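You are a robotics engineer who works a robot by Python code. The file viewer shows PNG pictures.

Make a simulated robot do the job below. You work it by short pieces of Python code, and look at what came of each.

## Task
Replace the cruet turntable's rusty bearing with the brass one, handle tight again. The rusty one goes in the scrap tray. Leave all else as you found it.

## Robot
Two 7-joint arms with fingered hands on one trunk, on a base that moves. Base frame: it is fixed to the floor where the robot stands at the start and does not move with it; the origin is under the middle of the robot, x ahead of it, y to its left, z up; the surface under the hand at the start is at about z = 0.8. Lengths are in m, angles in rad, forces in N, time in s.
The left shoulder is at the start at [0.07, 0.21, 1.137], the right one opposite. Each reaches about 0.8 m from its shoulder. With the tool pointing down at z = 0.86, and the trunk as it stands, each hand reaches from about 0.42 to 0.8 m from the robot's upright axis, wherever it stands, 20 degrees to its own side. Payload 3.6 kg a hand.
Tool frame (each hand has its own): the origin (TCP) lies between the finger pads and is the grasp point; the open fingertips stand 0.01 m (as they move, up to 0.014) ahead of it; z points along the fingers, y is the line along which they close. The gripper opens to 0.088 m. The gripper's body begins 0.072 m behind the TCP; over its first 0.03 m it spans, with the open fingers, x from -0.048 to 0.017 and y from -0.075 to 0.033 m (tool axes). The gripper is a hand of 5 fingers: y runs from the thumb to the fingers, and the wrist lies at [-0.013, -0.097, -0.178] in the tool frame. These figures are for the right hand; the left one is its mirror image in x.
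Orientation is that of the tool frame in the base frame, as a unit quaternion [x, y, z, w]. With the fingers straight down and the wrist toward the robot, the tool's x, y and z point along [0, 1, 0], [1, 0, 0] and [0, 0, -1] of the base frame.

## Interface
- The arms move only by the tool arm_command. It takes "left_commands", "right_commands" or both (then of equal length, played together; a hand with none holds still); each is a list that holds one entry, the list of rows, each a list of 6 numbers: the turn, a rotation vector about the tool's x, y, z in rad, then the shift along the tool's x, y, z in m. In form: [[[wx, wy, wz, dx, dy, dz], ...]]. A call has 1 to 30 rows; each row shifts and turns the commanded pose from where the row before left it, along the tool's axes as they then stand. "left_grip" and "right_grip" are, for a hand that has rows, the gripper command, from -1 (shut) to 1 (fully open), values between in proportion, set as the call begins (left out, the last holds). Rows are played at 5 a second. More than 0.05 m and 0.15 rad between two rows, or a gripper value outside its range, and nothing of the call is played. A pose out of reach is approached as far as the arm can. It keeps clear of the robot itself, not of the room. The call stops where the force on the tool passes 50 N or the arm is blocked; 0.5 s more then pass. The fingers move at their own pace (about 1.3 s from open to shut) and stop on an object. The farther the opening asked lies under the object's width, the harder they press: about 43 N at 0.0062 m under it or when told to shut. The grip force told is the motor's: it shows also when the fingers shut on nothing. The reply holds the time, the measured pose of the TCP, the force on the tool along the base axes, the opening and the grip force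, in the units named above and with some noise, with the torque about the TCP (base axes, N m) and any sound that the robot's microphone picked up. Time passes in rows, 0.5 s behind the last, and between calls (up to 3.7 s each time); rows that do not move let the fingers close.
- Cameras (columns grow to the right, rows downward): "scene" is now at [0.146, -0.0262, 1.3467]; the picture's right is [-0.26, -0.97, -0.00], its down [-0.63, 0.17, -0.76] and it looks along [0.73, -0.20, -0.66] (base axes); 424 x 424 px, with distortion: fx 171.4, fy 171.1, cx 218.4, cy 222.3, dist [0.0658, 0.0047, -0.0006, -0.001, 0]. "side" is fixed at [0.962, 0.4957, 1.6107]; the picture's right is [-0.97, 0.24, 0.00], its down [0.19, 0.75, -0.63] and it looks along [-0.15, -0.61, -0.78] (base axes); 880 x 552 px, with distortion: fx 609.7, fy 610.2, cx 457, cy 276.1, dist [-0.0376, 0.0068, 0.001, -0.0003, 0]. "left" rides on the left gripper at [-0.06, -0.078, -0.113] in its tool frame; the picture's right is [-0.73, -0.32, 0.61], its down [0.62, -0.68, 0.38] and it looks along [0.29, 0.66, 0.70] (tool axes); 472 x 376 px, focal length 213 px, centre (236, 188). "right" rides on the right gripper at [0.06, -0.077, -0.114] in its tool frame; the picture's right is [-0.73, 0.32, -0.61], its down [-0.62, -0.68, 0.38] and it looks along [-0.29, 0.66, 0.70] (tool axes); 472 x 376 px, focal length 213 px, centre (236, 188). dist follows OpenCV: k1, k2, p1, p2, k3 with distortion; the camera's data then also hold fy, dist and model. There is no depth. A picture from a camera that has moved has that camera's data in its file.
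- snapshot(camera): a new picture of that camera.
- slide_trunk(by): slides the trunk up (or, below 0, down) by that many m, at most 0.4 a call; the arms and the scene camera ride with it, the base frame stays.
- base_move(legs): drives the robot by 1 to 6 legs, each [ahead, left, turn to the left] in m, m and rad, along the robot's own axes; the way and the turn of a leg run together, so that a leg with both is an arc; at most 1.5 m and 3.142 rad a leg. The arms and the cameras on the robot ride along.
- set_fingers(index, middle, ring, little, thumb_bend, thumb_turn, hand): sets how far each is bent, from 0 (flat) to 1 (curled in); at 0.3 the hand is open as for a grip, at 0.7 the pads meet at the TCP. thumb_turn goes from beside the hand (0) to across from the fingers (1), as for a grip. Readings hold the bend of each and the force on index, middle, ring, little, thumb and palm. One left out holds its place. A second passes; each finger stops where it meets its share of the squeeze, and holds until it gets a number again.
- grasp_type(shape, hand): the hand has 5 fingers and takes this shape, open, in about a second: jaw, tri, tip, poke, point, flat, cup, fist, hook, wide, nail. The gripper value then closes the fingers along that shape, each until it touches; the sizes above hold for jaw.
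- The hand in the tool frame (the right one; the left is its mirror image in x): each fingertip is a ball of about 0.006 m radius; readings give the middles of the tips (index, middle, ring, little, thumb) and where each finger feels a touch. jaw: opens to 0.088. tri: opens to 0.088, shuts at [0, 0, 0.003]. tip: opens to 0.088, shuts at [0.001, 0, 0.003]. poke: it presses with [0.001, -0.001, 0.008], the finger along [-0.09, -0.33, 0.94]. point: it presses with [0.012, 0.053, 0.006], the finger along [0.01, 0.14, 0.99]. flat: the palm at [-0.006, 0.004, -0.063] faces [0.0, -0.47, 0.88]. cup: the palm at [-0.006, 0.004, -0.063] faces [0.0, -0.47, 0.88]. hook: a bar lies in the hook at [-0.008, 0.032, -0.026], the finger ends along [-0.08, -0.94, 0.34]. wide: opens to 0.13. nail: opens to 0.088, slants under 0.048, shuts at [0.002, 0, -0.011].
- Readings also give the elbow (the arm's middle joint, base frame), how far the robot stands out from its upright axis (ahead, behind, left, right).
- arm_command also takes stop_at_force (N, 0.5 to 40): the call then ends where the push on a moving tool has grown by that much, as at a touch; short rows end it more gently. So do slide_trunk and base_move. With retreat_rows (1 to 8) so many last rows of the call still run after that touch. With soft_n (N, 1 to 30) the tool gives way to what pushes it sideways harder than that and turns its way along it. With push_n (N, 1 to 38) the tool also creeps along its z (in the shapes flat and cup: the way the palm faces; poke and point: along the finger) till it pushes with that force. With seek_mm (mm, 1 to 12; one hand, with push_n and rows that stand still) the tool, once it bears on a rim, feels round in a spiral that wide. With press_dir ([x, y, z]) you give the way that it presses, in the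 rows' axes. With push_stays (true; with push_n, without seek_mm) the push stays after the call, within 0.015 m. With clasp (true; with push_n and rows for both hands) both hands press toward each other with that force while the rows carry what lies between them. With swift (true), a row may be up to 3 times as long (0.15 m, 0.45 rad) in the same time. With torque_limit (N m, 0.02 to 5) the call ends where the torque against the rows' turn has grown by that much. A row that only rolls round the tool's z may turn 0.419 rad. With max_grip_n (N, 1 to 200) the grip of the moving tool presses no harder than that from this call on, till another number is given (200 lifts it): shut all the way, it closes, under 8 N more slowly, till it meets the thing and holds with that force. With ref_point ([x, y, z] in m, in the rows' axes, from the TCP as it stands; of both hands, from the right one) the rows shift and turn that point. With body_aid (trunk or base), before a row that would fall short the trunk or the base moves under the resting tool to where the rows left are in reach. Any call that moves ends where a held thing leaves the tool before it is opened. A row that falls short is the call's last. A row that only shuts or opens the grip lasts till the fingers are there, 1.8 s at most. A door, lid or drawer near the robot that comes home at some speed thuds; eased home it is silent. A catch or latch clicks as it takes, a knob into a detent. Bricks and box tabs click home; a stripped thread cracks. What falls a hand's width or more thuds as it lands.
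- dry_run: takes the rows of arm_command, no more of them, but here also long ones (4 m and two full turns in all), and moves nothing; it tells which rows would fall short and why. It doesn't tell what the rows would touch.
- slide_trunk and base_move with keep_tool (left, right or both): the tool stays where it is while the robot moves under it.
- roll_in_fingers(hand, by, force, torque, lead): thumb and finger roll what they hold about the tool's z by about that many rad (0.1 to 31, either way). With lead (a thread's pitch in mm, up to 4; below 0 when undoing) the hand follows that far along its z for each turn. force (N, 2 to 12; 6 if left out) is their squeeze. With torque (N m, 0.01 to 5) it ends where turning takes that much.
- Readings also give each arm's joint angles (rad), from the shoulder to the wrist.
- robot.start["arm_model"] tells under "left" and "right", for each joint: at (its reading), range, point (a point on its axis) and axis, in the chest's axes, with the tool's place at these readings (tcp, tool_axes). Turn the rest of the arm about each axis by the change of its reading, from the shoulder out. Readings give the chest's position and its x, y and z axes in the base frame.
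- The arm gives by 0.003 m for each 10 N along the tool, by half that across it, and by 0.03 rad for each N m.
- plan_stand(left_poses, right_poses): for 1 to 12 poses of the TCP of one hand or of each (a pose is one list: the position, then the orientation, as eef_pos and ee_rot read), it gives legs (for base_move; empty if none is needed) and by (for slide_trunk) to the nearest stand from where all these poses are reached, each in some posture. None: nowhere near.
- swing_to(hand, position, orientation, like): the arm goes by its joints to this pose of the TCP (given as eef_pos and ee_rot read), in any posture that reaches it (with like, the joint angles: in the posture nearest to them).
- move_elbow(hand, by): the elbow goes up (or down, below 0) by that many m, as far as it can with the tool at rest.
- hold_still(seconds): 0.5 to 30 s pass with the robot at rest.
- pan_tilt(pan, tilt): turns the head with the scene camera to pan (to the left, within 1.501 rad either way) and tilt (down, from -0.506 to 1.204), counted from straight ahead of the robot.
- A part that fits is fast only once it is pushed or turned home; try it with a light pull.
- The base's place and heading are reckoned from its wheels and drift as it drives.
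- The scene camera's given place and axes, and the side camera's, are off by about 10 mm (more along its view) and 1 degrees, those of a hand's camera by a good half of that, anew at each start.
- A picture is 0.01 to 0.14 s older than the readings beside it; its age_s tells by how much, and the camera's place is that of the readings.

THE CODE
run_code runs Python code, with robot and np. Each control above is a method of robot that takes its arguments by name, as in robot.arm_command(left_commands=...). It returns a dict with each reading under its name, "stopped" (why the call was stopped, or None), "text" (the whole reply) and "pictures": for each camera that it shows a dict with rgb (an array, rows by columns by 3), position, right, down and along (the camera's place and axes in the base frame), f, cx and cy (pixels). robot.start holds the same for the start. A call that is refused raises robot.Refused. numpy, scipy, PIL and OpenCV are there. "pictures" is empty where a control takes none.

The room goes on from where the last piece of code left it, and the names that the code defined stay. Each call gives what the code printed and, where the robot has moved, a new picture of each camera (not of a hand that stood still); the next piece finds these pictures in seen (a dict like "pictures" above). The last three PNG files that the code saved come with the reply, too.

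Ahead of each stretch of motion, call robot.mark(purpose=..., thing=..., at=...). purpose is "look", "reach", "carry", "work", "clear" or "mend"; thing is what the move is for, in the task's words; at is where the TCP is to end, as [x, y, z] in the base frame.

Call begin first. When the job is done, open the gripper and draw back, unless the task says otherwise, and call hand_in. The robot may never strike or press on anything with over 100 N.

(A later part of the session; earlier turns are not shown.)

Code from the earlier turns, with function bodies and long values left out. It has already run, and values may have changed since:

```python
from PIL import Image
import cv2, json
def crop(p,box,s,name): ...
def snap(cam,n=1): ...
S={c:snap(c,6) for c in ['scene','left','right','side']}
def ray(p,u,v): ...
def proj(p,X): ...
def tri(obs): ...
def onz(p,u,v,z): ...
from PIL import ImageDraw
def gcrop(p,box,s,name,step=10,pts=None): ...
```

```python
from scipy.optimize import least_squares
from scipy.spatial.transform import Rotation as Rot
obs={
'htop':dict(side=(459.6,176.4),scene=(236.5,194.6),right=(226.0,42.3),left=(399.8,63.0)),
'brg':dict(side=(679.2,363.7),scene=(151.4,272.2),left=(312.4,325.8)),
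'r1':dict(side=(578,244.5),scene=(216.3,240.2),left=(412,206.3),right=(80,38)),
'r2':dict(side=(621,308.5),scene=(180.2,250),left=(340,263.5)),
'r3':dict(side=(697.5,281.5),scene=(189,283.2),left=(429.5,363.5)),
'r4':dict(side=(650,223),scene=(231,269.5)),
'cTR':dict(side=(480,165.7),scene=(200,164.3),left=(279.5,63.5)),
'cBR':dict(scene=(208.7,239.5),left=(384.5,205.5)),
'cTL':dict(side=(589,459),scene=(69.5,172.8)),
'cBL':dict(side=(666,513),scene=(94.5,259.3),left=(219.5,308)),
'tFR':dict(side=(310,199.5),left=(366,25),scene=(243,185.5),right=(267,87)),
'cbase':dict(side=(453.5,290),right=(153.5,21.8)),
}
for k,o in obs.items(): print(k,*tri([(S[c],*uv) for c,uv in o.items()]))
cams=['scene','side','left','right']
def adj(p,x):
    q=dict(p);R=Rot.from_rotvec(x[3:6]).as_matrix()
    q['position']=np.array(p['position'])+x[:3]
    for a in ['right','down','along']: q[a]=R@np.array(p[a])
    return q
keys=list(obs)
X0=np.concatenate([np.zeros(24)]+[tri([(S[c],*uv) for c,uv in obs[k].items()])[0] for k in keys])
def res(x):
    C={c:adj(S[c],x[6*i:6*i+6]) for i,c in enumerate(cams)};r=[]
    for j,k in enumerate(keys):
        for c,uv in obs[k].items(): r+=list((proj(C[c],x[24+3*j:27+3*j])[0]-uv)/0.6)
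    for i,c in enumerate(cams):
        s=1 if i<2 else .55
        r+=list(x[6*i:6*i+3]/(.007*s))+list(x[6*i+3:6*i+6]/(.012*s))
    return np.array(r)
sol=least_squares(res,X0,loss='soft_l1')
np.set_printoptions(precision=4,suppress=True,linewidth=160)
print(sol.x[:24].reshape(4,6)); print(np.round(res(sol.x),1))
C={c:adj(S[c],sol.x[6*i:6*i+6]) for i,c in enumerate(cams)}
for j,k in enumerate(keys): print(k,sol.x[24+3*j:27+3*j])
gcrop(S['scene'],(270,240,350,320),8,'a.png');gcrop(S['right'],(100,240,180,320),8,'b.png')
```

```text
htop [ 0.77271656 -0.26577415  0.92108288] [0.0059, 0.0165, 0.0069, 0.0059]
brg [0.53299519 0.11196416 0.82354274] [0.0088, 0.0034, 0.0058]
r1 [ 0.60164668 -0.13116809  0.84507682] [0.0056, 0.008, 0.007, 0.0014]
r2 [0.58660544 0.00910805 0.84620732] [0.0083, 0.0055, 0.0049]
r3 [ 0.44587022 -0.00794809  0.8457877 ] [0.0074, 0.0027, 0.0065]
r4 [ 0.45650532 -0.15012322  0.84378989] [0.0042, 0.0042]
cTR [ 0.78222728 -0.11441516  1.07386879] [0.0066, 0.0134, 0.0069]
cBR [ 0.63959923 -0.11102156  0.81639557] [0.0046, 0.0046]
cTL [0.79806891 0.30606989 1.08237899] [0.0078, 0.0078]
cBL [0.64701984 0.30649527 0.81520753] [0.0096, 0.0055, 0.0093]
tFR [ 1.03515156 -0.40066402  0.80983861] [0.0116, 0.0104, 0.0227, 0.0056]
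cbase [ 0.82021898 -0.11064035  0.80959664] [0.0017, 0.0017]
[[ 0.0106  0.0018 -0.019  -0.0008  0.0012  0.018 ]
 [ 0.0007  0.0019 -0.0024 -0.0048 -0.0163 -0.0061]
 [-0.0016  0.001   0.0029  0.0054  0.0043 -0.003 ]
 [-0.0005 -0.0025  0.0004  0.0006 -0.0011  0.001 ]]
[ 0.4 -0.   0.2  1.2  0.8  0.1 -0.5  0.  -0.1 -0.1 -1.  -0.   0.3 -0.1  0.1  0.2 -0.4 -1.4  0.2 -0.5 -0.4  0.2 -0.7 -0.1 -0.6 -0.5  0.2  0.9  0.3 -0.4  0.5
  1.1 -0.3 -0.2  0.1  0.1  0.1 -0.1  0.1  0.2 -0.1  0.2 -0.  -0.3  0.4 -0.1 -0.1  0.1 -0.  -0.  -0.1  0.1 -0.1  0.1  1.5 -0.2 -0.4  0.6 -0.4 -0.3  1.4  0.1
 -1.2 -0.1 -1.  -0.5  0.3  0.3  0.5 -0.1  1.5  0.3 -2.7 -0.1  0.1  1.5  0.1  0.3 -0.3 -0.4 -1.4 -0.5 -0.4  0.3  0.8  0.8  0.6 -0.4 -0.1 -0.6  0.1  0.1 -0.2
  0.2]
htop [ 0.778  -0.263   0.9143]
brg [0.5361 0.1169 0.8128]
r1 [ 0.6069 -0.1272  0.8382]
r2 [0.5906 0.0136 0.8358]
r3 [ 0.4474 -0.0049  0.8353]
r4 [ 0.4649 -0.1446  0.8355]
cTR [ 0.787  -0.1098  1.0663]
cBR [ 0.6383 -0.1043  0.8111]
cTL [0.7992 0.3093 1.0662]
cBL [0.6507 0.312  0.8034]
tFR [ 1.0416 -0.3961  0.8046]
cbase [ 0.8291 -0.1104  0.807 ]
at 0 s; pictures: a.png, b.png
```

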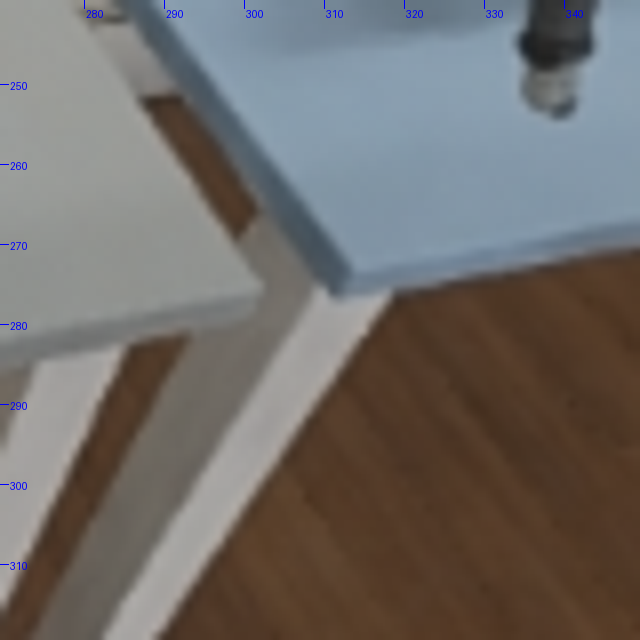

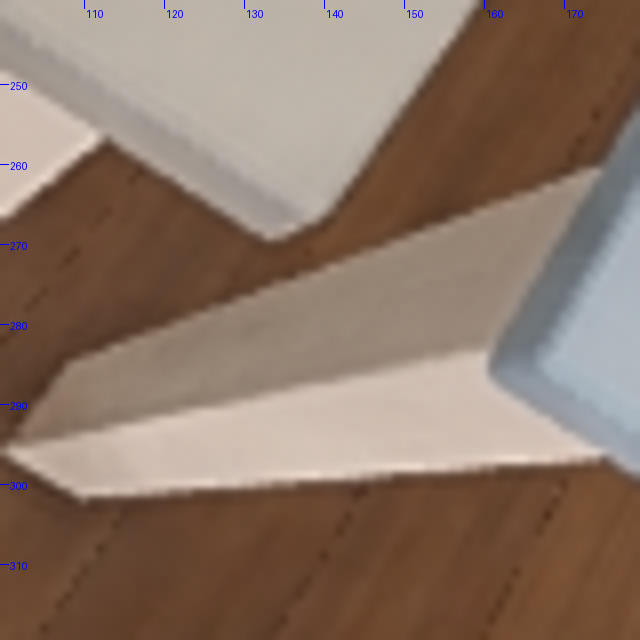

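```python
obs['tNR']=dict(scene=(302,275.3),right=(139.5,266.5),side=(620.5,149))
keys=list(obs)
X0=np.concatenate([np.zeros(24)]+[tri([(S[c],*uv) for c,uv in obs[k].items()])[0] for k in keys])
def res2(x):
    r=list(res(x)); Z={k:x[24+3*j+2] for j,k in enumerate(keys)}
    r+=[(Z['tFR']-Z['tNR'])/.001,(Z['cbase']-Z['tNR']-.002)/.002,(Z['cBL']-Z['cBR'])/.001,(Z['cTL']-Z['cTR'])/.001,(Z['r1']-Z['r2'])/.001,(Z['r1']-Z['r3'])/.001,(Z['r1']-Z['r4'])/.001]
    return np.array(r)
sol=least_squares(res2,X0,loss='soft_l1')
print(sol.x[:24].reshape(4,6))
C={c:adj(S[c],sol.x[6*i:6*i+6]) for i,c in enumerate(cams)}
CAL={c:sol.x[6*i:6*i+6] for i,c in enumerate(cams)}
PT={k:sol.x[24+3*j:27+3*j] for j,k in enumerate(keys)}
for k in PT: print(k,PT[k])
def circ(c,r,z,n=60):
    a=np.linspace(0,2*np.pi,n,endpoint=False);return np.stack([c[0]+r*np.cos(a),c[1]+r*np.sin(a),np.full(n,z)],1)
c=PT['htop']
def rad(p,u,v,z,c): return np.linalg.norm(onz(p,u,v,z)[:2]-c[:2])
def circfit(pts,c,z0=0.85,r0=0.1,free=False):
    def f(x): 
        cc=x[2:4] if free else c
        return [rad(C[k],u,v,x[0],cc)-x[1] for k,u,v in pts]
    s=least_squares(f,[z0,r0]+(list(c[:2]) if free else [])); return s.x,np.round(s.fun*1000,1)
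print('rim outer',circfit([('side',460,153.5),('side',396.8,198),('side',522.5,198),('side',460,241),('right',175,12.3),('right',255.5,92),('right',235,107.5),('right',210,96.8),('right',159,30),('left',445,27.5),('left',334.5,104),('left',390,137.3)],c,free=True))
print('rim inner',circfit([('side',460,157),('side',403,198),('side',516.5,198),('side',460,236.5),('right',180,16.3),('right',252.3,90),('right',235,102.8),('right',165.3,30),('left',445,32.3),('left',339.8,100),('left',390,130.8)],c,free=True))
print('floor',circfit([('side',460,169.8),('side',418.5,182),('side',405,202),('side',504,183),('right',178,31.3),('right',243.5,95),('right',200,39),('left',440,47.3),('left',343,110),('left',384,62)],c,free=True))
print('bottom',circfit([('side',460,256),('side',420,244.5),('right',152,45),('right',225,119.3),('right',180,97),('left',390,147.8),('left',440,136)],c,z0=.82))
b=PT['brg']
print('brg',circfit([('side',660.2,362),('side',698.3,365),('side',677,347.8),('side',681,380.5),('left',310,307.2),('left',316,346),('left',296.7,323),('left',330,329)],b,z0=.81,r0=.03,free=True))
print('hole',[rad(C['side'],u,v,b[2],b) for u,v in [(675.1,363.5),(683.4,364),(679,360),(679.5,367.4)]])
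d=np.linalg.norm(C['side']['position']-c);print('knob dia',17.2*d/610,'stem',6.6*d/610,'foot',16.2*(d+.04)/610)
for z in np.arange(.83,.92,.01): print(z,proj(C['side'],[c[0],c[1],z]),proj(C['right'],[c[0],c[1],z]))
```

```text
[[ 0.0119  0.0024 -0.0172  0.0002  0.0054  0.0176]
 [ 0.0023  0.0007 -0.0025 -0.0026 -0.0122 -0.0065]
 [-0.002   0.001   0.0035  0.0081  0.0068 -0.0032]
 [-0.0007 -0.0021  0.0001 -0.0003  0.0008  0.0031]]
htop [ 0.7766 -0.2621  0.9136]
brg [0.5346 0.1179 0.8143]
r1 [ 0.6055 -0.1265  0.8373]
r2 [0.5891 0.0146 0.8372]
r3 [ 0.4461 -0.0038  0.8372]
r4 [ 0.4636 -0.1431  0.8372]
cTR [ 0.7862 -0.1094  1.066 ]
cBR [ 0.639  -0.104   0.8053]
cTL [0.7984 0.3093 1.066 ]
cBL [0.6492 0.3129 0.8051]
tFR [ 1.0394 -0.3943  0.8035]
cbase [ 0.8271 -0.1097  0.806 ]
tNR [ 0.4075 -0.3791  0.8034]
rim outer (array([ 0.8714,  0.1102,  0.7766, -0.2621]), array([ 0.9,  0.3, -1.3, -0.8, -0. , -0.8,  0.6, -0.4, -0.1, -0.3,  0.4,  1.7]))
rim inner (array([ 0.8722,  0.0998,  0.777 , -0.2619]), array([ 0.5, -0.5, -1. ,  0.1,  0.6, -0.5,  0.7, -0.2, -0.1,  0.1,  0.2]))
floor (array([ 0.8405,  0.1017,  0.7757, -0.2616]), array([-0.6,  2.1,  0. ,  0.5, -1.2, -0.7,  1.3, -0.4,  0.2, -1.3]))
bottom (array([0.8321, 0.1082]), array([-0.4, -1.6,  0.9,  0.4,  0.7,  0.9, -0.8]))
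brg (array([0.8139, 0.0285, 0.5344, 0.1182]), array([-0.2, -0.2,  0. ,  0. , -0.2, -0.2,  0.4,  0.4]))
hole [np.float64(0.006086915306363646), np.float64(0.006286519032924768), np.float64(0.006345470738533915), np.float64(0.006641468040517284)]
knob dia 0.029477025806887047 stem 0.01131095176310782 foot 0.02882554031868641
0.83 [[460.2603 211.5728]] [[203.941   76.1953]]
0.84 [[460.2135 207.5881]] [[206.3347  72.6148]]
0.85 [[460.166  203.5469]] [[208.8044  68.9206]]
0.86 [[460.1177 199.4482]] [[211.3536  65.1074]]
0.87 [[460.0688 195.2908]] [[213.9864  61.1693]]
0.88 [[460.0191 191.0733]] [[216.7069  57.0999]]
0.89 [[459.9687 186.7946]] [[219.5196  52.8928]]
0.9 [[459.9174 182.4534]] [[222.4292  48.5406]]
0.91 [[459.8654 178.0483]] [[225.4407  44.0359]]
0.92 [[459.8126 173.5779]] [[228.5598  39.3704]]
at 0 s; pictures: none, as the robot has not moved
```

```python
gcrop(S['side'],(290,0,630,200),3.5,'a.png',step=20)
gcrop(S['scene'],(240,120,424,350),5,'b.png')
gcrop(S['right'],(230,30,472,376),3,'c.png',step=20)
```

```text
at 0 s; pictures: a.png, b.png, c.png
```

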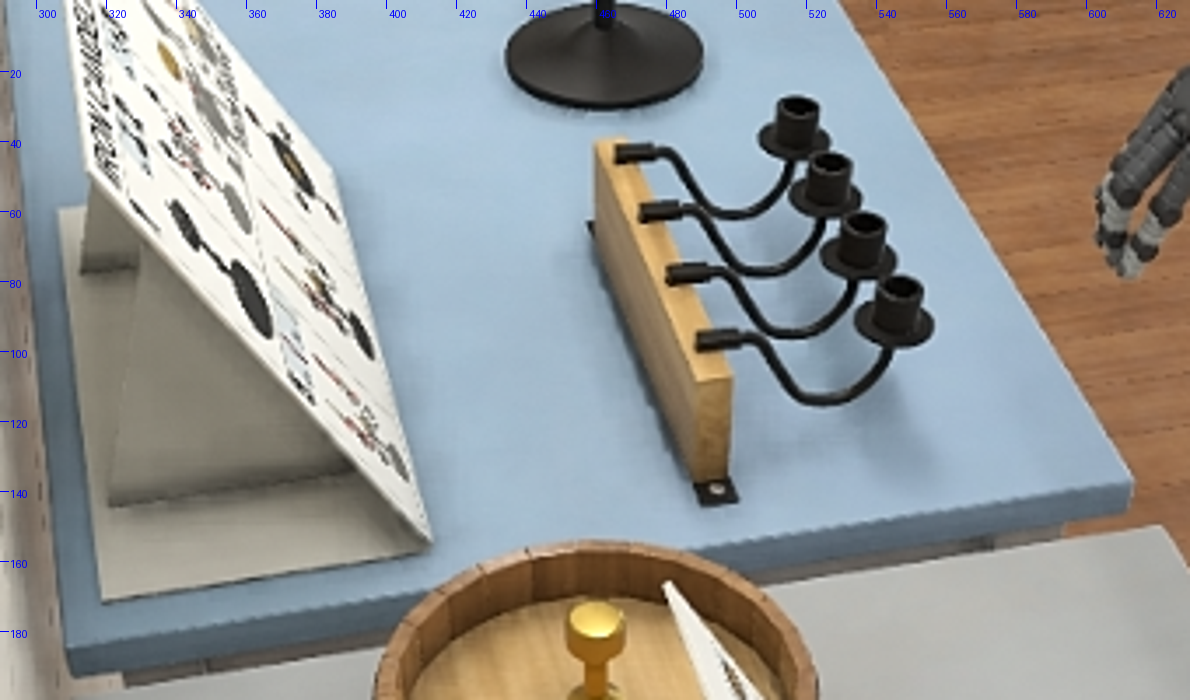

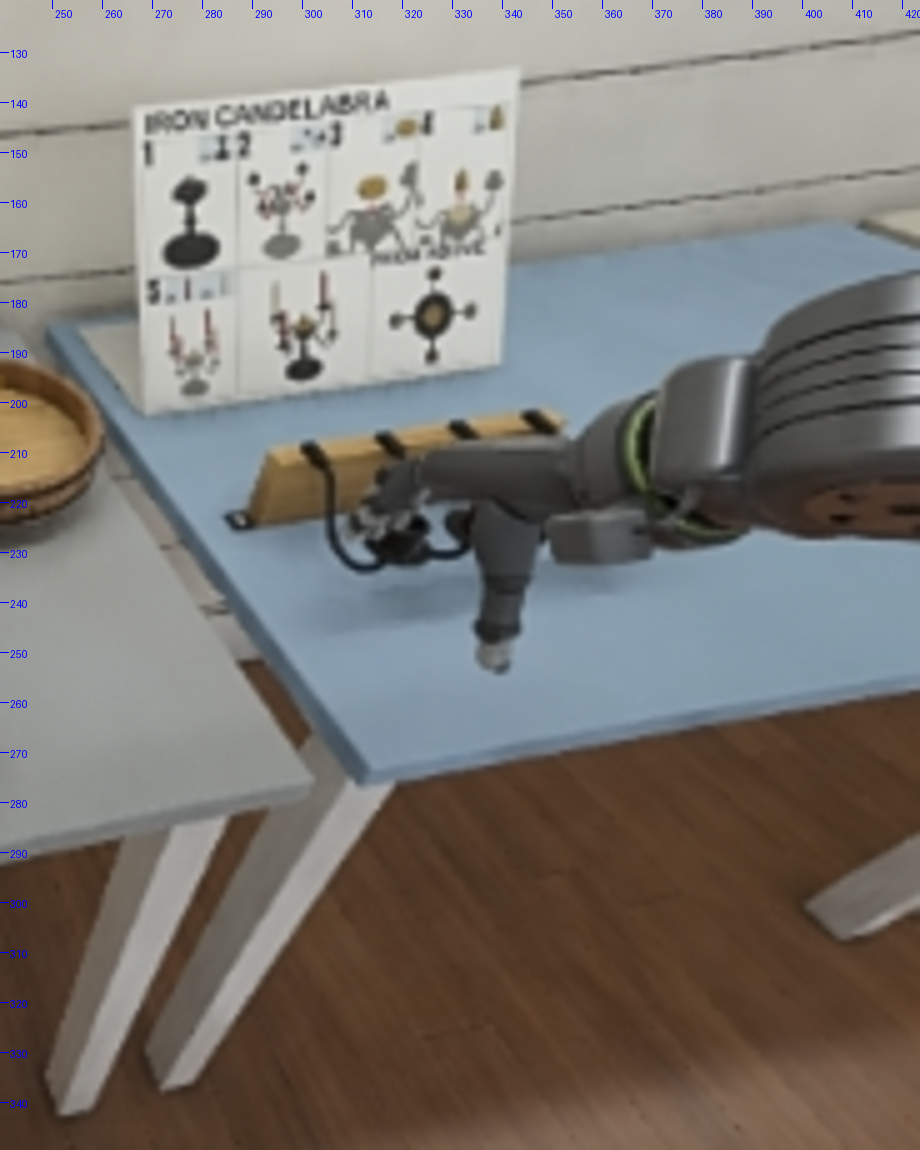

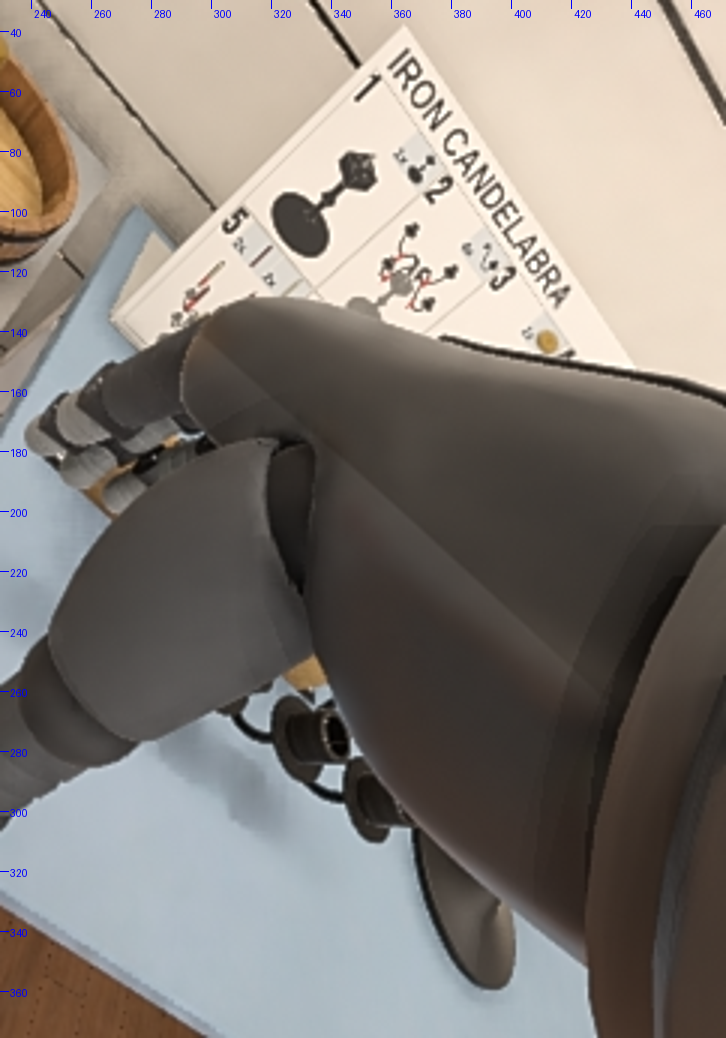

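```python
def T(**o): return tri([(C[c],*uv) for c,uv in o.items()])
print('blue corner',T(side=(612.5,137),scene=(312.5,273.3),right=(166,285)))
print('rack top near',T(side=(498.5,106.5),scene=(294.5,212)))
print('arm peg1',T(side=(495,96.5),scene=(302,209.5)))
print('cup4 top',T(side=(517,29.5),right=(366,298)))
print('cup3 top',T(side=(526.5,45.8),right=(341.5,274)))
print('card2 TL',T(side=(315,48),scene=(266.3,140.7),right=(364.5,38.5)))
print('card2 BL',T(side=(412.5,154),scene=(268.5,202.5),right=(266,135)))
for uv in [(547,82),(537,63.5),(526.5,45.8),(517,29.5)]: print('cup',onz(C['side'],*uv,0.93))
print('stand',onz(C['side'],462,16,0.81),onz(C['right'],388,325,0.81))
print('legs',onz(C['scene'],251,342.5,0),onz(C['scene'],258,341,0),onz(C['scene'],272,337.5,0))
for z in [.15,.2,.25,.3,.35]: print(z,onz(C['scene'],240,402,z),onz(C['scene'],183,423,z),onz(C['side'],800,316,z),onz(C['side'],732,328,z))
```

```text
blue corner (array([ 0.4066, -0.4208,  0.8009]), [0.0011, 0.0015, 0.0011])
rack top near (array([ 0.6424, -0.4763,  0.8811]), [0.0013, 0.0013])
arm peg1 (array([ 0.6415, -0.5066,  0.8869]), [0.001, 0.001])
cup4 top (array([ 0.5266, -0.7212,  0.8999]), [0.0003, 0.0003])
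cup3 top (array([ 0.5297, -0.6451,  0.9023]), [0.0003, 0.0003])
card2 TL (array([ 0.9728, -0.4665,  1.0675]), [0.0005, 0.0018, 0.0015])
card2 BL (array([ 0.824 , -0.4616,  0.8101]), [0.0023, 0.0006, 0.002])
cup [ 0.55  -0.465  0.93 ]
cup [ 0.5474 -0.5317  0.93  ]
cup [ 0.5466 -0.6008  0.93  ]
cup [ 0.5454 -0.6688  0.93  ]
stand [ 0.5885 -0.9781  0.81  ] [ 0.5909 -1.0032  0.81  ]
legs [ 0.4415 -0.3115  0.    ] [ 0.4385 -0.3584  0.    ] [ 0.4353 -0.4552  0.    ]
0.15 [ 0.2181 -0.1431  0.15  ] [0.2247 0.1148 0.15  ] [-0.2448 -0.2541  0.15  ] [-0.0281 -0.2675  0.15  ]
0.2 [ 0.2155 -0.138   0.2   ] [0.2219 0.1089 0.2   ] [-0.2034 -0.2284  0.2   ] [ 0.0059 -0.2413  0.2   ]
0.25 [ 0.213 -0.133  0.25 ] [0.2191 0.103  0.25  ] [-0.1619 -0.2026  0.25  ] [ 0.0399 -0.2151  0.25  ]
0.3 [ 0.2104 -0.1279  0.3   ] [0.2162 0.0971 0.3   ] [-0.1205 -0.1769  0.3   ] [ 0.0739 -0.1889  0.3   ]
0.35 [ 0.2079 -0.1228  0.35  ] [0.2134 0.0913 0.35  ] [-0.079  -0.1512  0.35  ] [ 0.108  -0.1627  0.35  ]
at 0 s; pictures: none, as the robot has not moved
```

```python
AM=robot.start['arm_model']
R0=np.array([[0,1,0],[1,0,0],[0,0,-1.]]).T
def ori(psi=0,th=0,roll=0):
    return Rot.from_euler('z',psi,degrees=True).as_matrix()@Rot.from_euler('y',-th,degrees=True).as_matrix()@Rot.from_euler('x',roll,degrees=True).as_matrix()@R0
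def fk(h,q):
    m=AM[h];R=np.eye(3);t=np.zeros(3);pts=[]
    for i in range(7):
        p=np.array(m['point'][i]);a=np.array(m['axis'][i]);a=a/np.linalg.norm(a)
        pts.append(R@p+t)
        Ri=Rot.from_rotvec(a*(q[i]-m['at'][i])).as_matrix()
        t=R@(p-Ri@p)+t;R=R@Ri
    return R@np.array(m['tcp'])+t,R@np.array(m['tool_axes']).T,np.array(pts)
def ik(h,p,Rt,base,q0=None,cz=1.1376):
    Rb=Rot.from_euler('z',base[2]).as_matrix();o=np.array([base[0],base[1],cz])+Rb@np.array([.004,0,0])
    pc=Rb.T@(np.array(p)-o);Rc=Rb.T@Rt
    rg=np.array(AM[h]['range']);mid=rg.mean(1);hw=(rg[:,1]-rg[:,0])/2
    if q0 is None:q0=np.clip(AM[h]['at'],rg[:,0]+.05,rg[:,1]-.05)
    def f(q):
        a,b,_=fk(h,q);return np.r_[(a-pc)*300,Rot.from_matrix(b@Rc.T).as_rotvec()*100,((q-mid)/hw)**3*.5]
    s=least_squares(f,q0,bounds=(rg[:,0],rg[:,1]));a,b,pts=fk(h,s.x)
    return s.x,np.linalg.norm(a-pc),np.min(hw-abs(s.x-mid)),pts@Rb.T+o
AX=np.array([0.7766,-0.262])
def rim(psi,z=0.853,c=AX): return np.r_[c-0.105*np.array([np.cos(np.radians(psi)),np.sin(np.radians(psi))]),z]
tests=[('left',[*AX,.905],ori(-30)),('left',[*AX,.825],ori(-30)),('left',[*AX,.825],ori(-45)),('left',[.526,-.065,.82],ori(-20)),('left',[.534,.118,.812],ori(0)),('left',[.534,.118,.812],ori(-30)),('left',[.58,-.24,.87],ori(-30)),
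('right',rim(50),ori(50,20)),('right',rim(50)+[-.05,-.28,.12],ori(50,20)),('right',rim(35),ori(35,20)),('right',rim(35)+[-.05,-.28,.12],ori(35,20))]
for base in [(0.12,-0.24,0),(0.12,-0.24,-.15),(0.12,-0.18,-.2)]:
    print(base)
    for h,p,Rt in tests:
        q,e,mg,pts=ik(h,p,Rt,base);print(' ',h,np.round(p,2),np.round(q,2),round(e,4),round(mg,2),'elbow',np.round(pts[3],2))
def pq(p,R): return [float(x) for x in p]+[float(x) for x in Rot.from_matrix(R).as_quat()]
r=robot.plan_stand(left_poses=[pq(p,R) for h,p,R in tests if h=='left'],right_poses=[pq(p,R) for h,p,R in tests if h=='right'])
print(r['text'])
```

```text
(0.12, -0.24, 0)
  left [ 0.78 -0.26  0.9 ] [ 1.47  0.21 -1.59  1.1   1.21 -0.9   0.48] 0.0 0.51 elbow [0.5  0.01 1.11]
  left [ 0.78 -0.26  0.82] [ 1.26  0.16 -1.47  0.99  1.04 -0.84  0.42] 0.0 0.56 elbow [ 0.48 -0.01  1.05]
  left [ 0.78 -0.26  0.82] [ 1.24  0.15 -1.4   0.89  1.29 -0.81 -0.07] 0.0 0.55 elbow [ 0.48 -0.01  1.04]
  left [ 0.53 -0.06  0.82] [ 1.    1.15 -1.51  2.35  0.51 -1.04  1.08] 0.0 0.16 elbow [0.32 0.24 1.06]
  left [0.53 0.12 0.81] [ 0.3   1.55 -0.83  2.18  0.61 -0.73  1.07] 0.0 0.33 elbow [0.22 0.28 1.12]
  left [0.53 0.12 0.81] [ 0.29  1.57 -0.8   2.02  1.35 -0.47 -0.03] 0.0 0.49 elbow [0.22 0.28 1.12]
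  left [ 0.58 -0.24  0.87] [ 1.58  0.51 -1.89  2.06  0.78 -1.03  1.31] 0.0 0.38 elbow [0.47 0.1  1.13]
  right [ 0.71 -0.34  0.85] [-1.15  2.57  0.49  1.74  1.74  0.27  0.13] 0.0329 0.0 elbow [ 0.44 -0.6   1.22]
  right [ 0.66 -0.62  0.97] [-0.71  2.04  0.2   1.46  0.11  0.76  1.46] 0.0 0.44 elbow [ 0.31 -0.72  1.23]
  right [ 0.69 -0.32  0.85] [-1.15  2.57  0.55  1.92 -0.3  -0.43  2.33] 0.0338 0.0 elbow [ 0.44 -0.6   1.22]
  right [ 0.64 -0.6   0.97] [-0.39  1.98 -0.03  1.8  -0.01  0.34  1.69] 0.0 0.58 elbow [ 0.26 -0.73  1.24]
(0.12, -0.24, -0.15)
  left [ 0.78 -0.26  0.9 ] [ 1.49  0.47 -1.62  1.33  1.16 -0.92  0.63] 0.0 0.5 elbow [0.52 0.03 1.11]
  left [ 0.78 -0.26  0.82] [ 1.26  0.43 -1.5   1.24  0.98 -0.86  0.59] 0.0 0.55 elbow [0.51 0.02 1.05]
  left [ 0.78 -0.26  0.82] [ 1.22  0.43 -1.41  1.16  1.21 -0.81  0.11] 0.0 0.6 elbow [0.51 0.02 1.04]
  left [ 0.53 -0.06  0.82] [ 0.69  1.37 -1.26  2.44  0.44 -1.01  1.15] 0.0 0.07 elbow [0.33 0.24 1.07]
  left [0.53 0.12 0.81] [ 0.41  1.8  -1.15  2.24  0.36 -0.56  1.46] 0.0 0.27 elbow [0.26 0.26 1.18]
  left [0.53 0.12 0.81] [ 0.25  1.84 -1.02  2.08  1.36 -0.14  0.08] 0.0 0.43 elbow [0.27 0.26 1.2 ]
  left [ 0.58 -0.24  0.87] [ 1.58  0.72 -1.91  2.19  0.72 -1.09  1.38] 0.0 0.32 elbow [0.5  0.1  1.13]
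  right [ 0.71 -0.34  0.85] [-1.15  2.57  0.65  1.79  1.6   0.15  0.2 ] 0.0859 0.0 elbow [ 0.39 -0.65  1.23]
  right [ 0.66 -0.62  0.97] [-0.98  2.27  0.43  1.34  0.24  0.79  1.41] 0.0 0.17 elbow [ 0.31 -0.71  1.23]
  right [ 0.69 -0.32  0.85] [-1.15  2.57  0.69  1.94 -0.17 -0.32  2.13] 0.0853 0.0 elbow [ 0.39 -0.65  1.23]
  right [ 0.64 -0.6   0.97] [-0.78  2.18  0.33  1.7   0.22  0.35  1.54] 0.0 0.37 elbow [ 0.27 -0.72  1.25]
(0.12, -0.18, -0.2)
  left [ 0.78 -0.26  0.9 ] [ 1.5   0.38 -1.65  1.26  1.13 -0.93  0.72] 0.0 0.48 elbow [0.54 0.04 1.12]
  left [ 0.78 -0.26  0.82] [ 1.28  0.34 -1.52  1.16  0.94 -0.88  0.68] 0.0 0.54 elbow [0.53 0.03 1.05]
  left [ 0.78 -0.26  0.82] [ 1.24  0.35 -1.43  1.09  1.15 -0.82  0.21] 0.0 0.59 elbow [0.52 0.03 1.04]
  left [ 0.53 -0.06  0.82] [ 0.99  1.21 -1.58  2.47  0.37 -1.19  1.34] 0.0 0.04 elbow [0.4  0.26 1.06]
  left [0.53 0.12 0.81] [ 0.32  1.75 -1.07  2.37  0.28 -0.77  1.59] 0.0 0.14 elbow [0.3  0.31 1.17]
  left [0.53 0.12 0.81] [ 0.32  1.82 -1.07  2.23  0.6  -0.28  0.88] 0.0 0.28 elbow [0.29 0.31 1.19]
  left [ 0.58 -0.24  0.87] [ 1.67  0.54 -1.99  2.11  0.75 -1.1   1.54] 0.0 0.32 elbow [0.53 0.09 1.15]
  right [ 0.71 -0.34  0.85] [-1.15  2.57  0.6   1.71  1.08  0.22  0.69] 0.0783 0.0 elbow [ 0.37 -0.6   1.23]
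  right [ 0.66 -0.62  0.97] [-1.13  2.35  0.48  1.03  0.28  1.02  1.39] 0.0 0.02 elbow [ 0.32 -0.65  1.21]
  right [ 0.69 -0.32  0.85] [-1.15  2.57  0.64  1.87 -0.47 -0.24  2.39] 0.071 0.0 elbow [ 0.37 -0.6   1.23]
  right [ 0.64 -0.6   0.97] [-0.89  2.22  0.37  1.48  0.26  0.55  1.49] 0.0 0.26 elbow [ 0.26 -0.67  1.24]
legs: [[0.15, -0.3, 0.0]]
by: 0.0
at 0 s; pictures: scene, side
```

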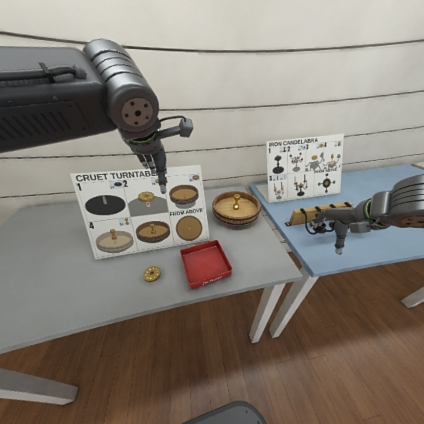

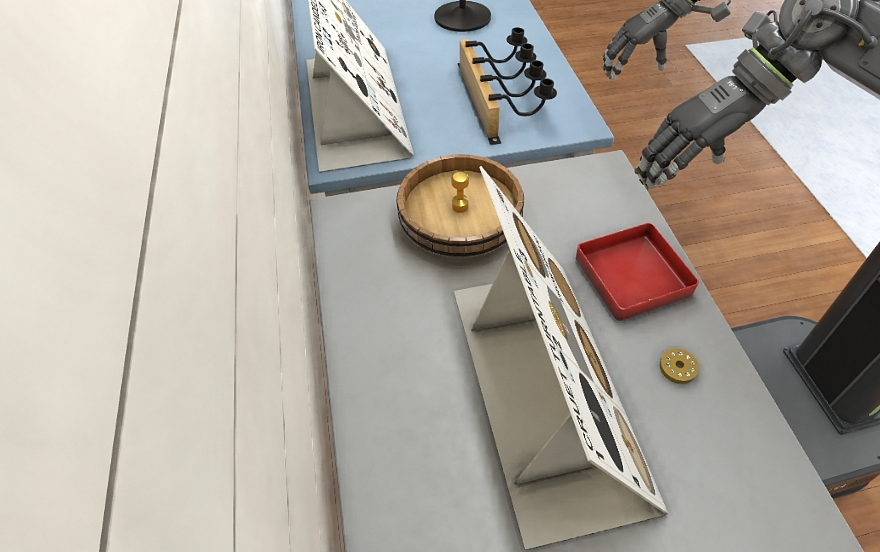

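```python
base=(0.12,-0.26,0)
for h,p,Rt in tests:
    q,e,mg,pts=ik(h,p,Rt,base,q0=np.array([1.2,.6,-1.4,1.4,1,-.7,.5]));print(' ',h,np.round(p,2),np.round(q,2),round(e,4),round(mg,2),'elbow',np.round(pts[3],2),'wrist',np.round(pts[5],2))
from scipy.interpolate import CubicSpline, PchipInterpolator
from scipy.spatial.transform import RotationSpline, Slerp
ST=dict(robot.start)
def cur(h): return np.array(ST[h+'_eef_pos'],float),Rot.from_quat(ST[h+'_ee_rot']).as_matrix()
def path(h,wps,n=None,v=0.03,w=0.10,start=None,ease=True):
    """smooth poses through waypoints [(p,R),...]"""
    p0,Ra=start if start is not None else cur(h)
    ps=[p0];Rs=[Ra]
    for p,R in wps: ps.append(np.array(p,float));Rs.append(Rs[-1] if R is None else R)
    ps=np.array(ps);rv=np.array([Rot.from_matrix(R@Ra.T).as_rotvec() for R in Rs])
    seg=np.maximum(np.maximum(np.linalg.norm(np.diff(ps,axis=0),axis=1)/v,np.linalg.norm(np.diff(rv,axis=0),axis=1)/w),1e-3)
    t=np.r_[0,np.cumsum(seg)]
    if n is None: n=int(min(30,max(2,np.ceil(t[-1]*(1.15 if ease else 1))+(1 if ease else 0))))
    u=np.arange(1,n+1)/n
    if ease: u=0.45*u+0.55*(3*u**2-2*u**3)
    Pp=PchipInterpolator(t,ps)(u*t[-1]);Rv=PchipInterpolator(t,rv)(u*t[-1])
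    return [(p0,Ra)]+[(Pp[i],Rot.from_rotvec(Rv[i]).as_matrix()@Ra) for i in range(n)]
def rows(poses):
    out=[]
    for (p,R),(p2,R2) in zip(poses[:-1],poses[1:]):
        out.append([float(x) for x in np.r_[Rot.from_matrix(R.T@R2).as_rotvec(),R.T@(p2-p)]])
    return out
Z6=[0.]*6
def show(r,hs=('left','right')):
    ST.update({k:v for k,v in r.items() if k!='pictures'})
    print('t',r.get('time_s'),'stopped:',r.get('stopped'))
    for h in hs:
        if h+'_eef_pos' not in r: continue
        R=Rot.from_quat(r[h+'_ee_rot']).as_matrix()@R0.T
        e=Rot.from_matrix(R).as_euler('ZYX',degrees=True)
        print(' ',h,r[h+'_eef_pos'],'psi,th,roll',np.round([e[0],-e[1],e[2]],1),'F',r[h+'_contact_force'],'T',r[h+'_torque'],'open',r[h+'_opening'],'grip',r[h+'_finger_force'],r[h+'_finger forces'])
    known=set(robot.start.keys())
    for k in r:
        if k not in known: print('  *',k,r[k])
    return r
def go(left=None,right=None,dry=False,**kw):
    a={}
    L=rows(left) if left is not None and isinstance(left[0],tuple) else left
    Rr=rows(right) if right is not None and isinstance(right[0],tuple) else right
    if L is not None and Rr is not None:
        n=max(len(L),len(Rr));L=L+[Z6]*(n-len(L));Rr=Rr+[Z6]*(n-len(Rr))
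    if L is not None:a['left_commands']=[L]
    if Rr is not None:a['right_commands']=[Rr]
    if dry:
        r=robot.dry_run(**a);print(r['text']);return r
    return show(robot.arm_command(**a,**kw),[h for h in('left','right') if h+'_commands' in a])
```

```text
left [ 0.78 -0.26  0.9 ] [ 1.47  0.27 -1.59  1.15  1.22 -0.9   0.47] 0.0 0.51 elbow [0.49 0.   1.11] wrist [ 0.7  -0.2   1.08]
  left [ 0.78 -0.26  0.82] [ 1.26  0.22 -1.47  1.04  1.05 -0.84  0.41] 0.0 0.58 elbow [ 0.48 -0.01  1.05] wrist [ 0.7 -0.2  1. ]
  left [ 0.78 -0.26  0.82] [ 1.24  0.21 -1.4   0.94  1.3  -0.82 -0.08] 0.0 0.6 elbow [ 0.48 -0.01  1.04] wrist [ 0.72 -0.18  1.  ]
  left [ 0.53 -0.06  0.82] [ 0.92  1.22 -1.42  2.34  0.54 -0.99  1.01] 0.0 0.17 elbow [0.3  0.23 1.06] wrist [ 0.44 -0.02  1.  ]
  left [0.53 0.12 0.81] [ 0.27  1.6  -0.82  2.14  0.65 -0.65  1.05] 0.0 0.37 elbow [0.21 0.26 1.13] wrist [0.44 0.13 0.99]
  left [0.53 0.12 0.81] [ 0.3   1.6  -0.83  1.97  1.5  -0.44 -0.18] 0.0 0.54 elbow [0.21 0.26 1.13] wrist [0.46 0.18 0.99]
  left [ 0.58 -0.24  0.87] [ 1.56  0.59 -1.87  2.09  0.77 -1.03  1.26] 0.0 0.38 elbow [0.46 0.1  1.13] wrist [ 0.5  -0.18  1.05]
  right [ 0.71 -0.34  0.85] [ 0.89  0.71 -1.07  1.61  1.23 -0.61 -0.19] 0.0 0.8 elbow [ 0.39 -0.65  0.99] wrist [ 0.62 -0.47  0.99]
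  right [ 0.66 -0.62  0.97] [ 0.76  1.28 -0.65  1.53  2.1  -0.99 -0.93] 0.0 0.43 elbow [ 0.28 -0.76  1.08] wrist [ 0.57 -0.75  1.11]
  right [ 0.69 -0.32  0.85] [ 0.89  0.71 -1.18  1.82  0.57 -0.71  0.61] 0.0 0.7 elbow [ 0.39 -0.65  0.99] wrist [ 0.57 -0.42  0.99]
  right [ 0.64 -0.6   0.97] [ 0.32  1.37 -0.27  1.85  1.75 -0.73 -0.42] 0.0 0.66 elbow [ 0.24 -0.77  1.08] wrist [ 0.52 -0.7   1.11]
at 0 s; pictures: none, as the robot has not moved
```

```python
robot.mark(purpose="reach",thing="the cruet turntable's handle",at=[0.698,-0.244,1.125])
r=show(robot.base_move(legs=[[0.12,-0.26,0.0]]))
print(r['text'])
```

```text
t 2.7 stopped: None
  left [0.6957, -0.2405, 1.1264] psi,th,roll [ 0.  -0.2  0.2] F [-0.2, -0.4, 0.2] T [-0.03, 0.0, 0.03] open 0.0876 grip 0.1 [0.0, 0.1, 0.0, 0.0, 0.0, 0.1]
  right [0.5338, -0.6426, 0.9837] psi,th,roll [ 0.  -0.2  0.2] F [0.1, -0.3, -0.3] T [-0.01, 0.03, 0.01] open 0.0873 grip 0.1 [0.0, 0.1, 0.0, 0.0, 0.1, 0.1]
time_s: 2.7
left_eef_pos: [0.6957, -0.2405, 1.1264]
left_ee_rot: [0.707, 0.707, 0.0, -0.002]
left_contact_force: [-0.2, -0.4, 0.2]
left_torque: [-0.03, 0.0, 0.03]
left_opening: 0.0876
left_finger_force: 0.1
left_shape: jaw
left_bend: [0.3, 0.3, 0.3, 0.3, 0.3, 0.97]
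left_finger forces: [0.0, 0.1, 0.0, 0.0, 0.0, 0.1]
left_fingertips: [[-0.005, 0.0489, 0.0021], [0.0093, 0.0499, 0.0034], [0.0232, 0.05, -0.0002], [0.0362, 0.048, -0.0164], [0.0004, -0.0504, 0.001]]
left_joint angles: [2.019, 0.333, -1.653, 1.497, 1.393, -1.414, 1.185]
left_elbow: [0.4588, 0.0279, 1.2642]
right_eef_pos: [0.5338, -0.6426, 0.9837]
right_ee_rot: [0.707, 0.707, 0.0, -0.002]
right_contact_force: [0.1, -0.3, -0.3]
right_torque: [-0.01, 0.03, 0.01]
right_opening: 0.0873
right_finger_force: 0.1
right_shape: jaw
right_bend: [0.3, 0.3, 0.3, 0.3, 0.3, 0.97]
right_finger forces: [0.0, 0.1, 0.0, 0.0, 0.1, 0.1]
right_fingertips: [[0.0048, 0.0491, 0.0014], [-0.0088, 0.0502, 0.0039], [-0.0228, 0.0506, -0.0004], [-0.0358, 0.0482, -0.0155], [-0.0006, -0.0495, 0.0011]]
right_joint angles: [-0.077, 2.501, -0.473, 2.244, 1.321, -0.099, 1.051]
right_elbow: [0.233, -0.6601, 1.3708]
trunk travel left (down, up): [-0.673, 0.267]
robot x, y, heading: [0.1135, -0.2562, -0.001]
stands out: [0.642, 0.267, 0.347, 0.477]
chest position: [0.1195, -0.2561, 1.137]
chest axes: [[1.0, -0.0001, -0.0021], [0.0001, 1.0, 0.0004], [0.0021, -0.0004, 1.0]]
head pan, tilt: [-0.262, 0.712]
at 3 s; pictures: scene, right, left, side
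```

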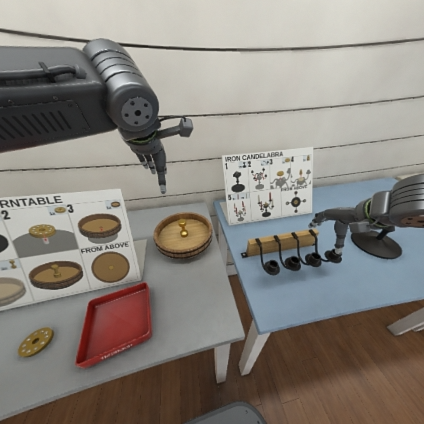

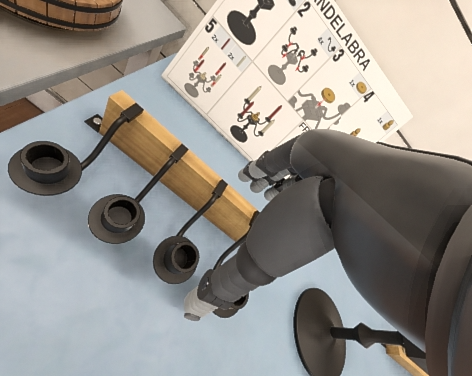

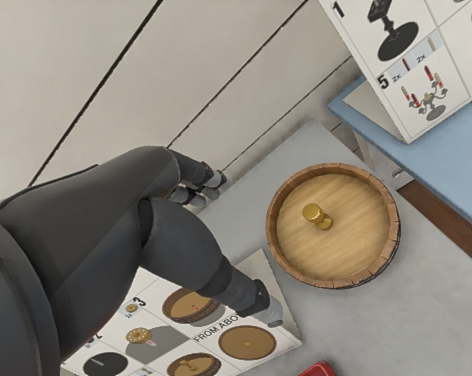

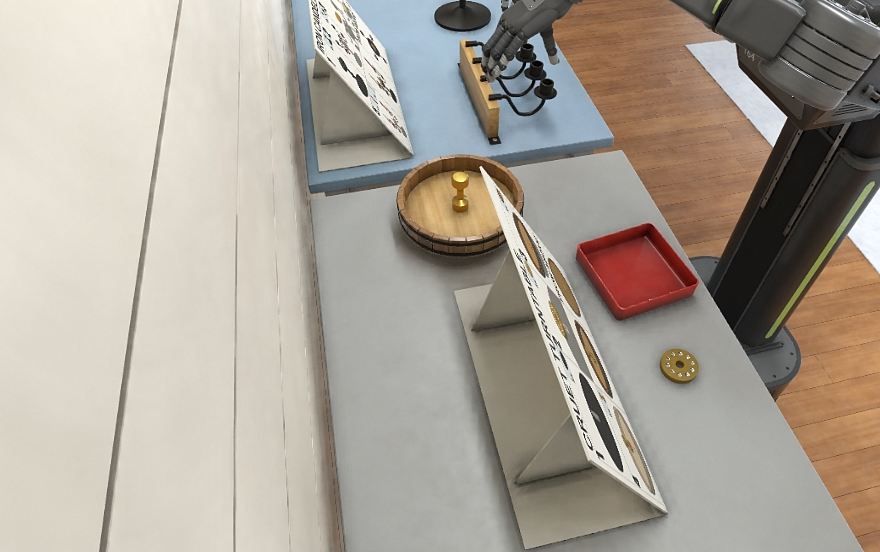

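```python
def snapall(cs,n=4):
    o={}
    for c in cs:
        ims=[];pp=[]
        for i in range(n):
            r=robot.snapshot(camera=c);p=r['pictures'][c];ims.append(p['rgb'].astype(float));pp.append(p)
        p=dict(p);p['rgb']=np.clip(np.mean(ims,0),0,255).astype(np.uint8)
        for a in ['position','right','down','along']: p[a]=np.mean([q[a] for q in pp],0)
        p['state']={k:v for k,v in ST.items() if k.startswith(c+'_')}
        o[c]=p
    return o
S1=snapall(['scene','left','right','side'])
for c in S1: print(c,S1[c]['position'],S1[c]['along'])
gcrop(S1['left'],(250,100,430,300),6,'a.png')
gcrop(S1['left'],(50,240,350,376),4,'b.png')
gcrop(S1['scene'],(0,170,260,380),4.5,'c.png')
pre=rim(35)+np.array([0,0,.06])-0.02*np.array([np.cos(.61),np.sin(.61),0])
pr=path('right',[([0.58,-0.50,0.99],ori(15,10)),(pre,ori(35,20))])
go(right=pr,dry=True)
pl=path('left',[([*AX,0.96],ori(-30))])
go(left=pl,dry=True)
```

```text
scene [ 0.2633 -0.2817  1.3467] [ 0.7301 -0.1954 -0.6548]
left [ 0.6191 -0.3011  1.2388] [ 0.6552  0.2921 -0.6967]
right [ 0.457  -0.5828  1.0959] [ 0.6558 -0.2895 -0.6972]
side [0.962  0.4957 1.6107] [-0.1505 -0.6124 -0.7761]
every row is in reach
right fingertips at the last pose, as now bent (base frame): [[0.709, -0.303, 0.927], [0.718, -0.313, 0.927], [0.725, -0.325, 0.93], [0.727, -0.34, 0.944], [0.635, -0.36, 0.894]]
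every row is in reach
left fingertips at the last pose, as now bent (base frame): [[0.816, -0.291, 0.958], [0.824, -0.279, 0.957], [0.831, -0.267, 0.96], [0.836, -0.255, 0.976], [0.733, -0.237, 0.959]]
at 3 s; pictures: scene, side, a.png, b.png, c.png
```

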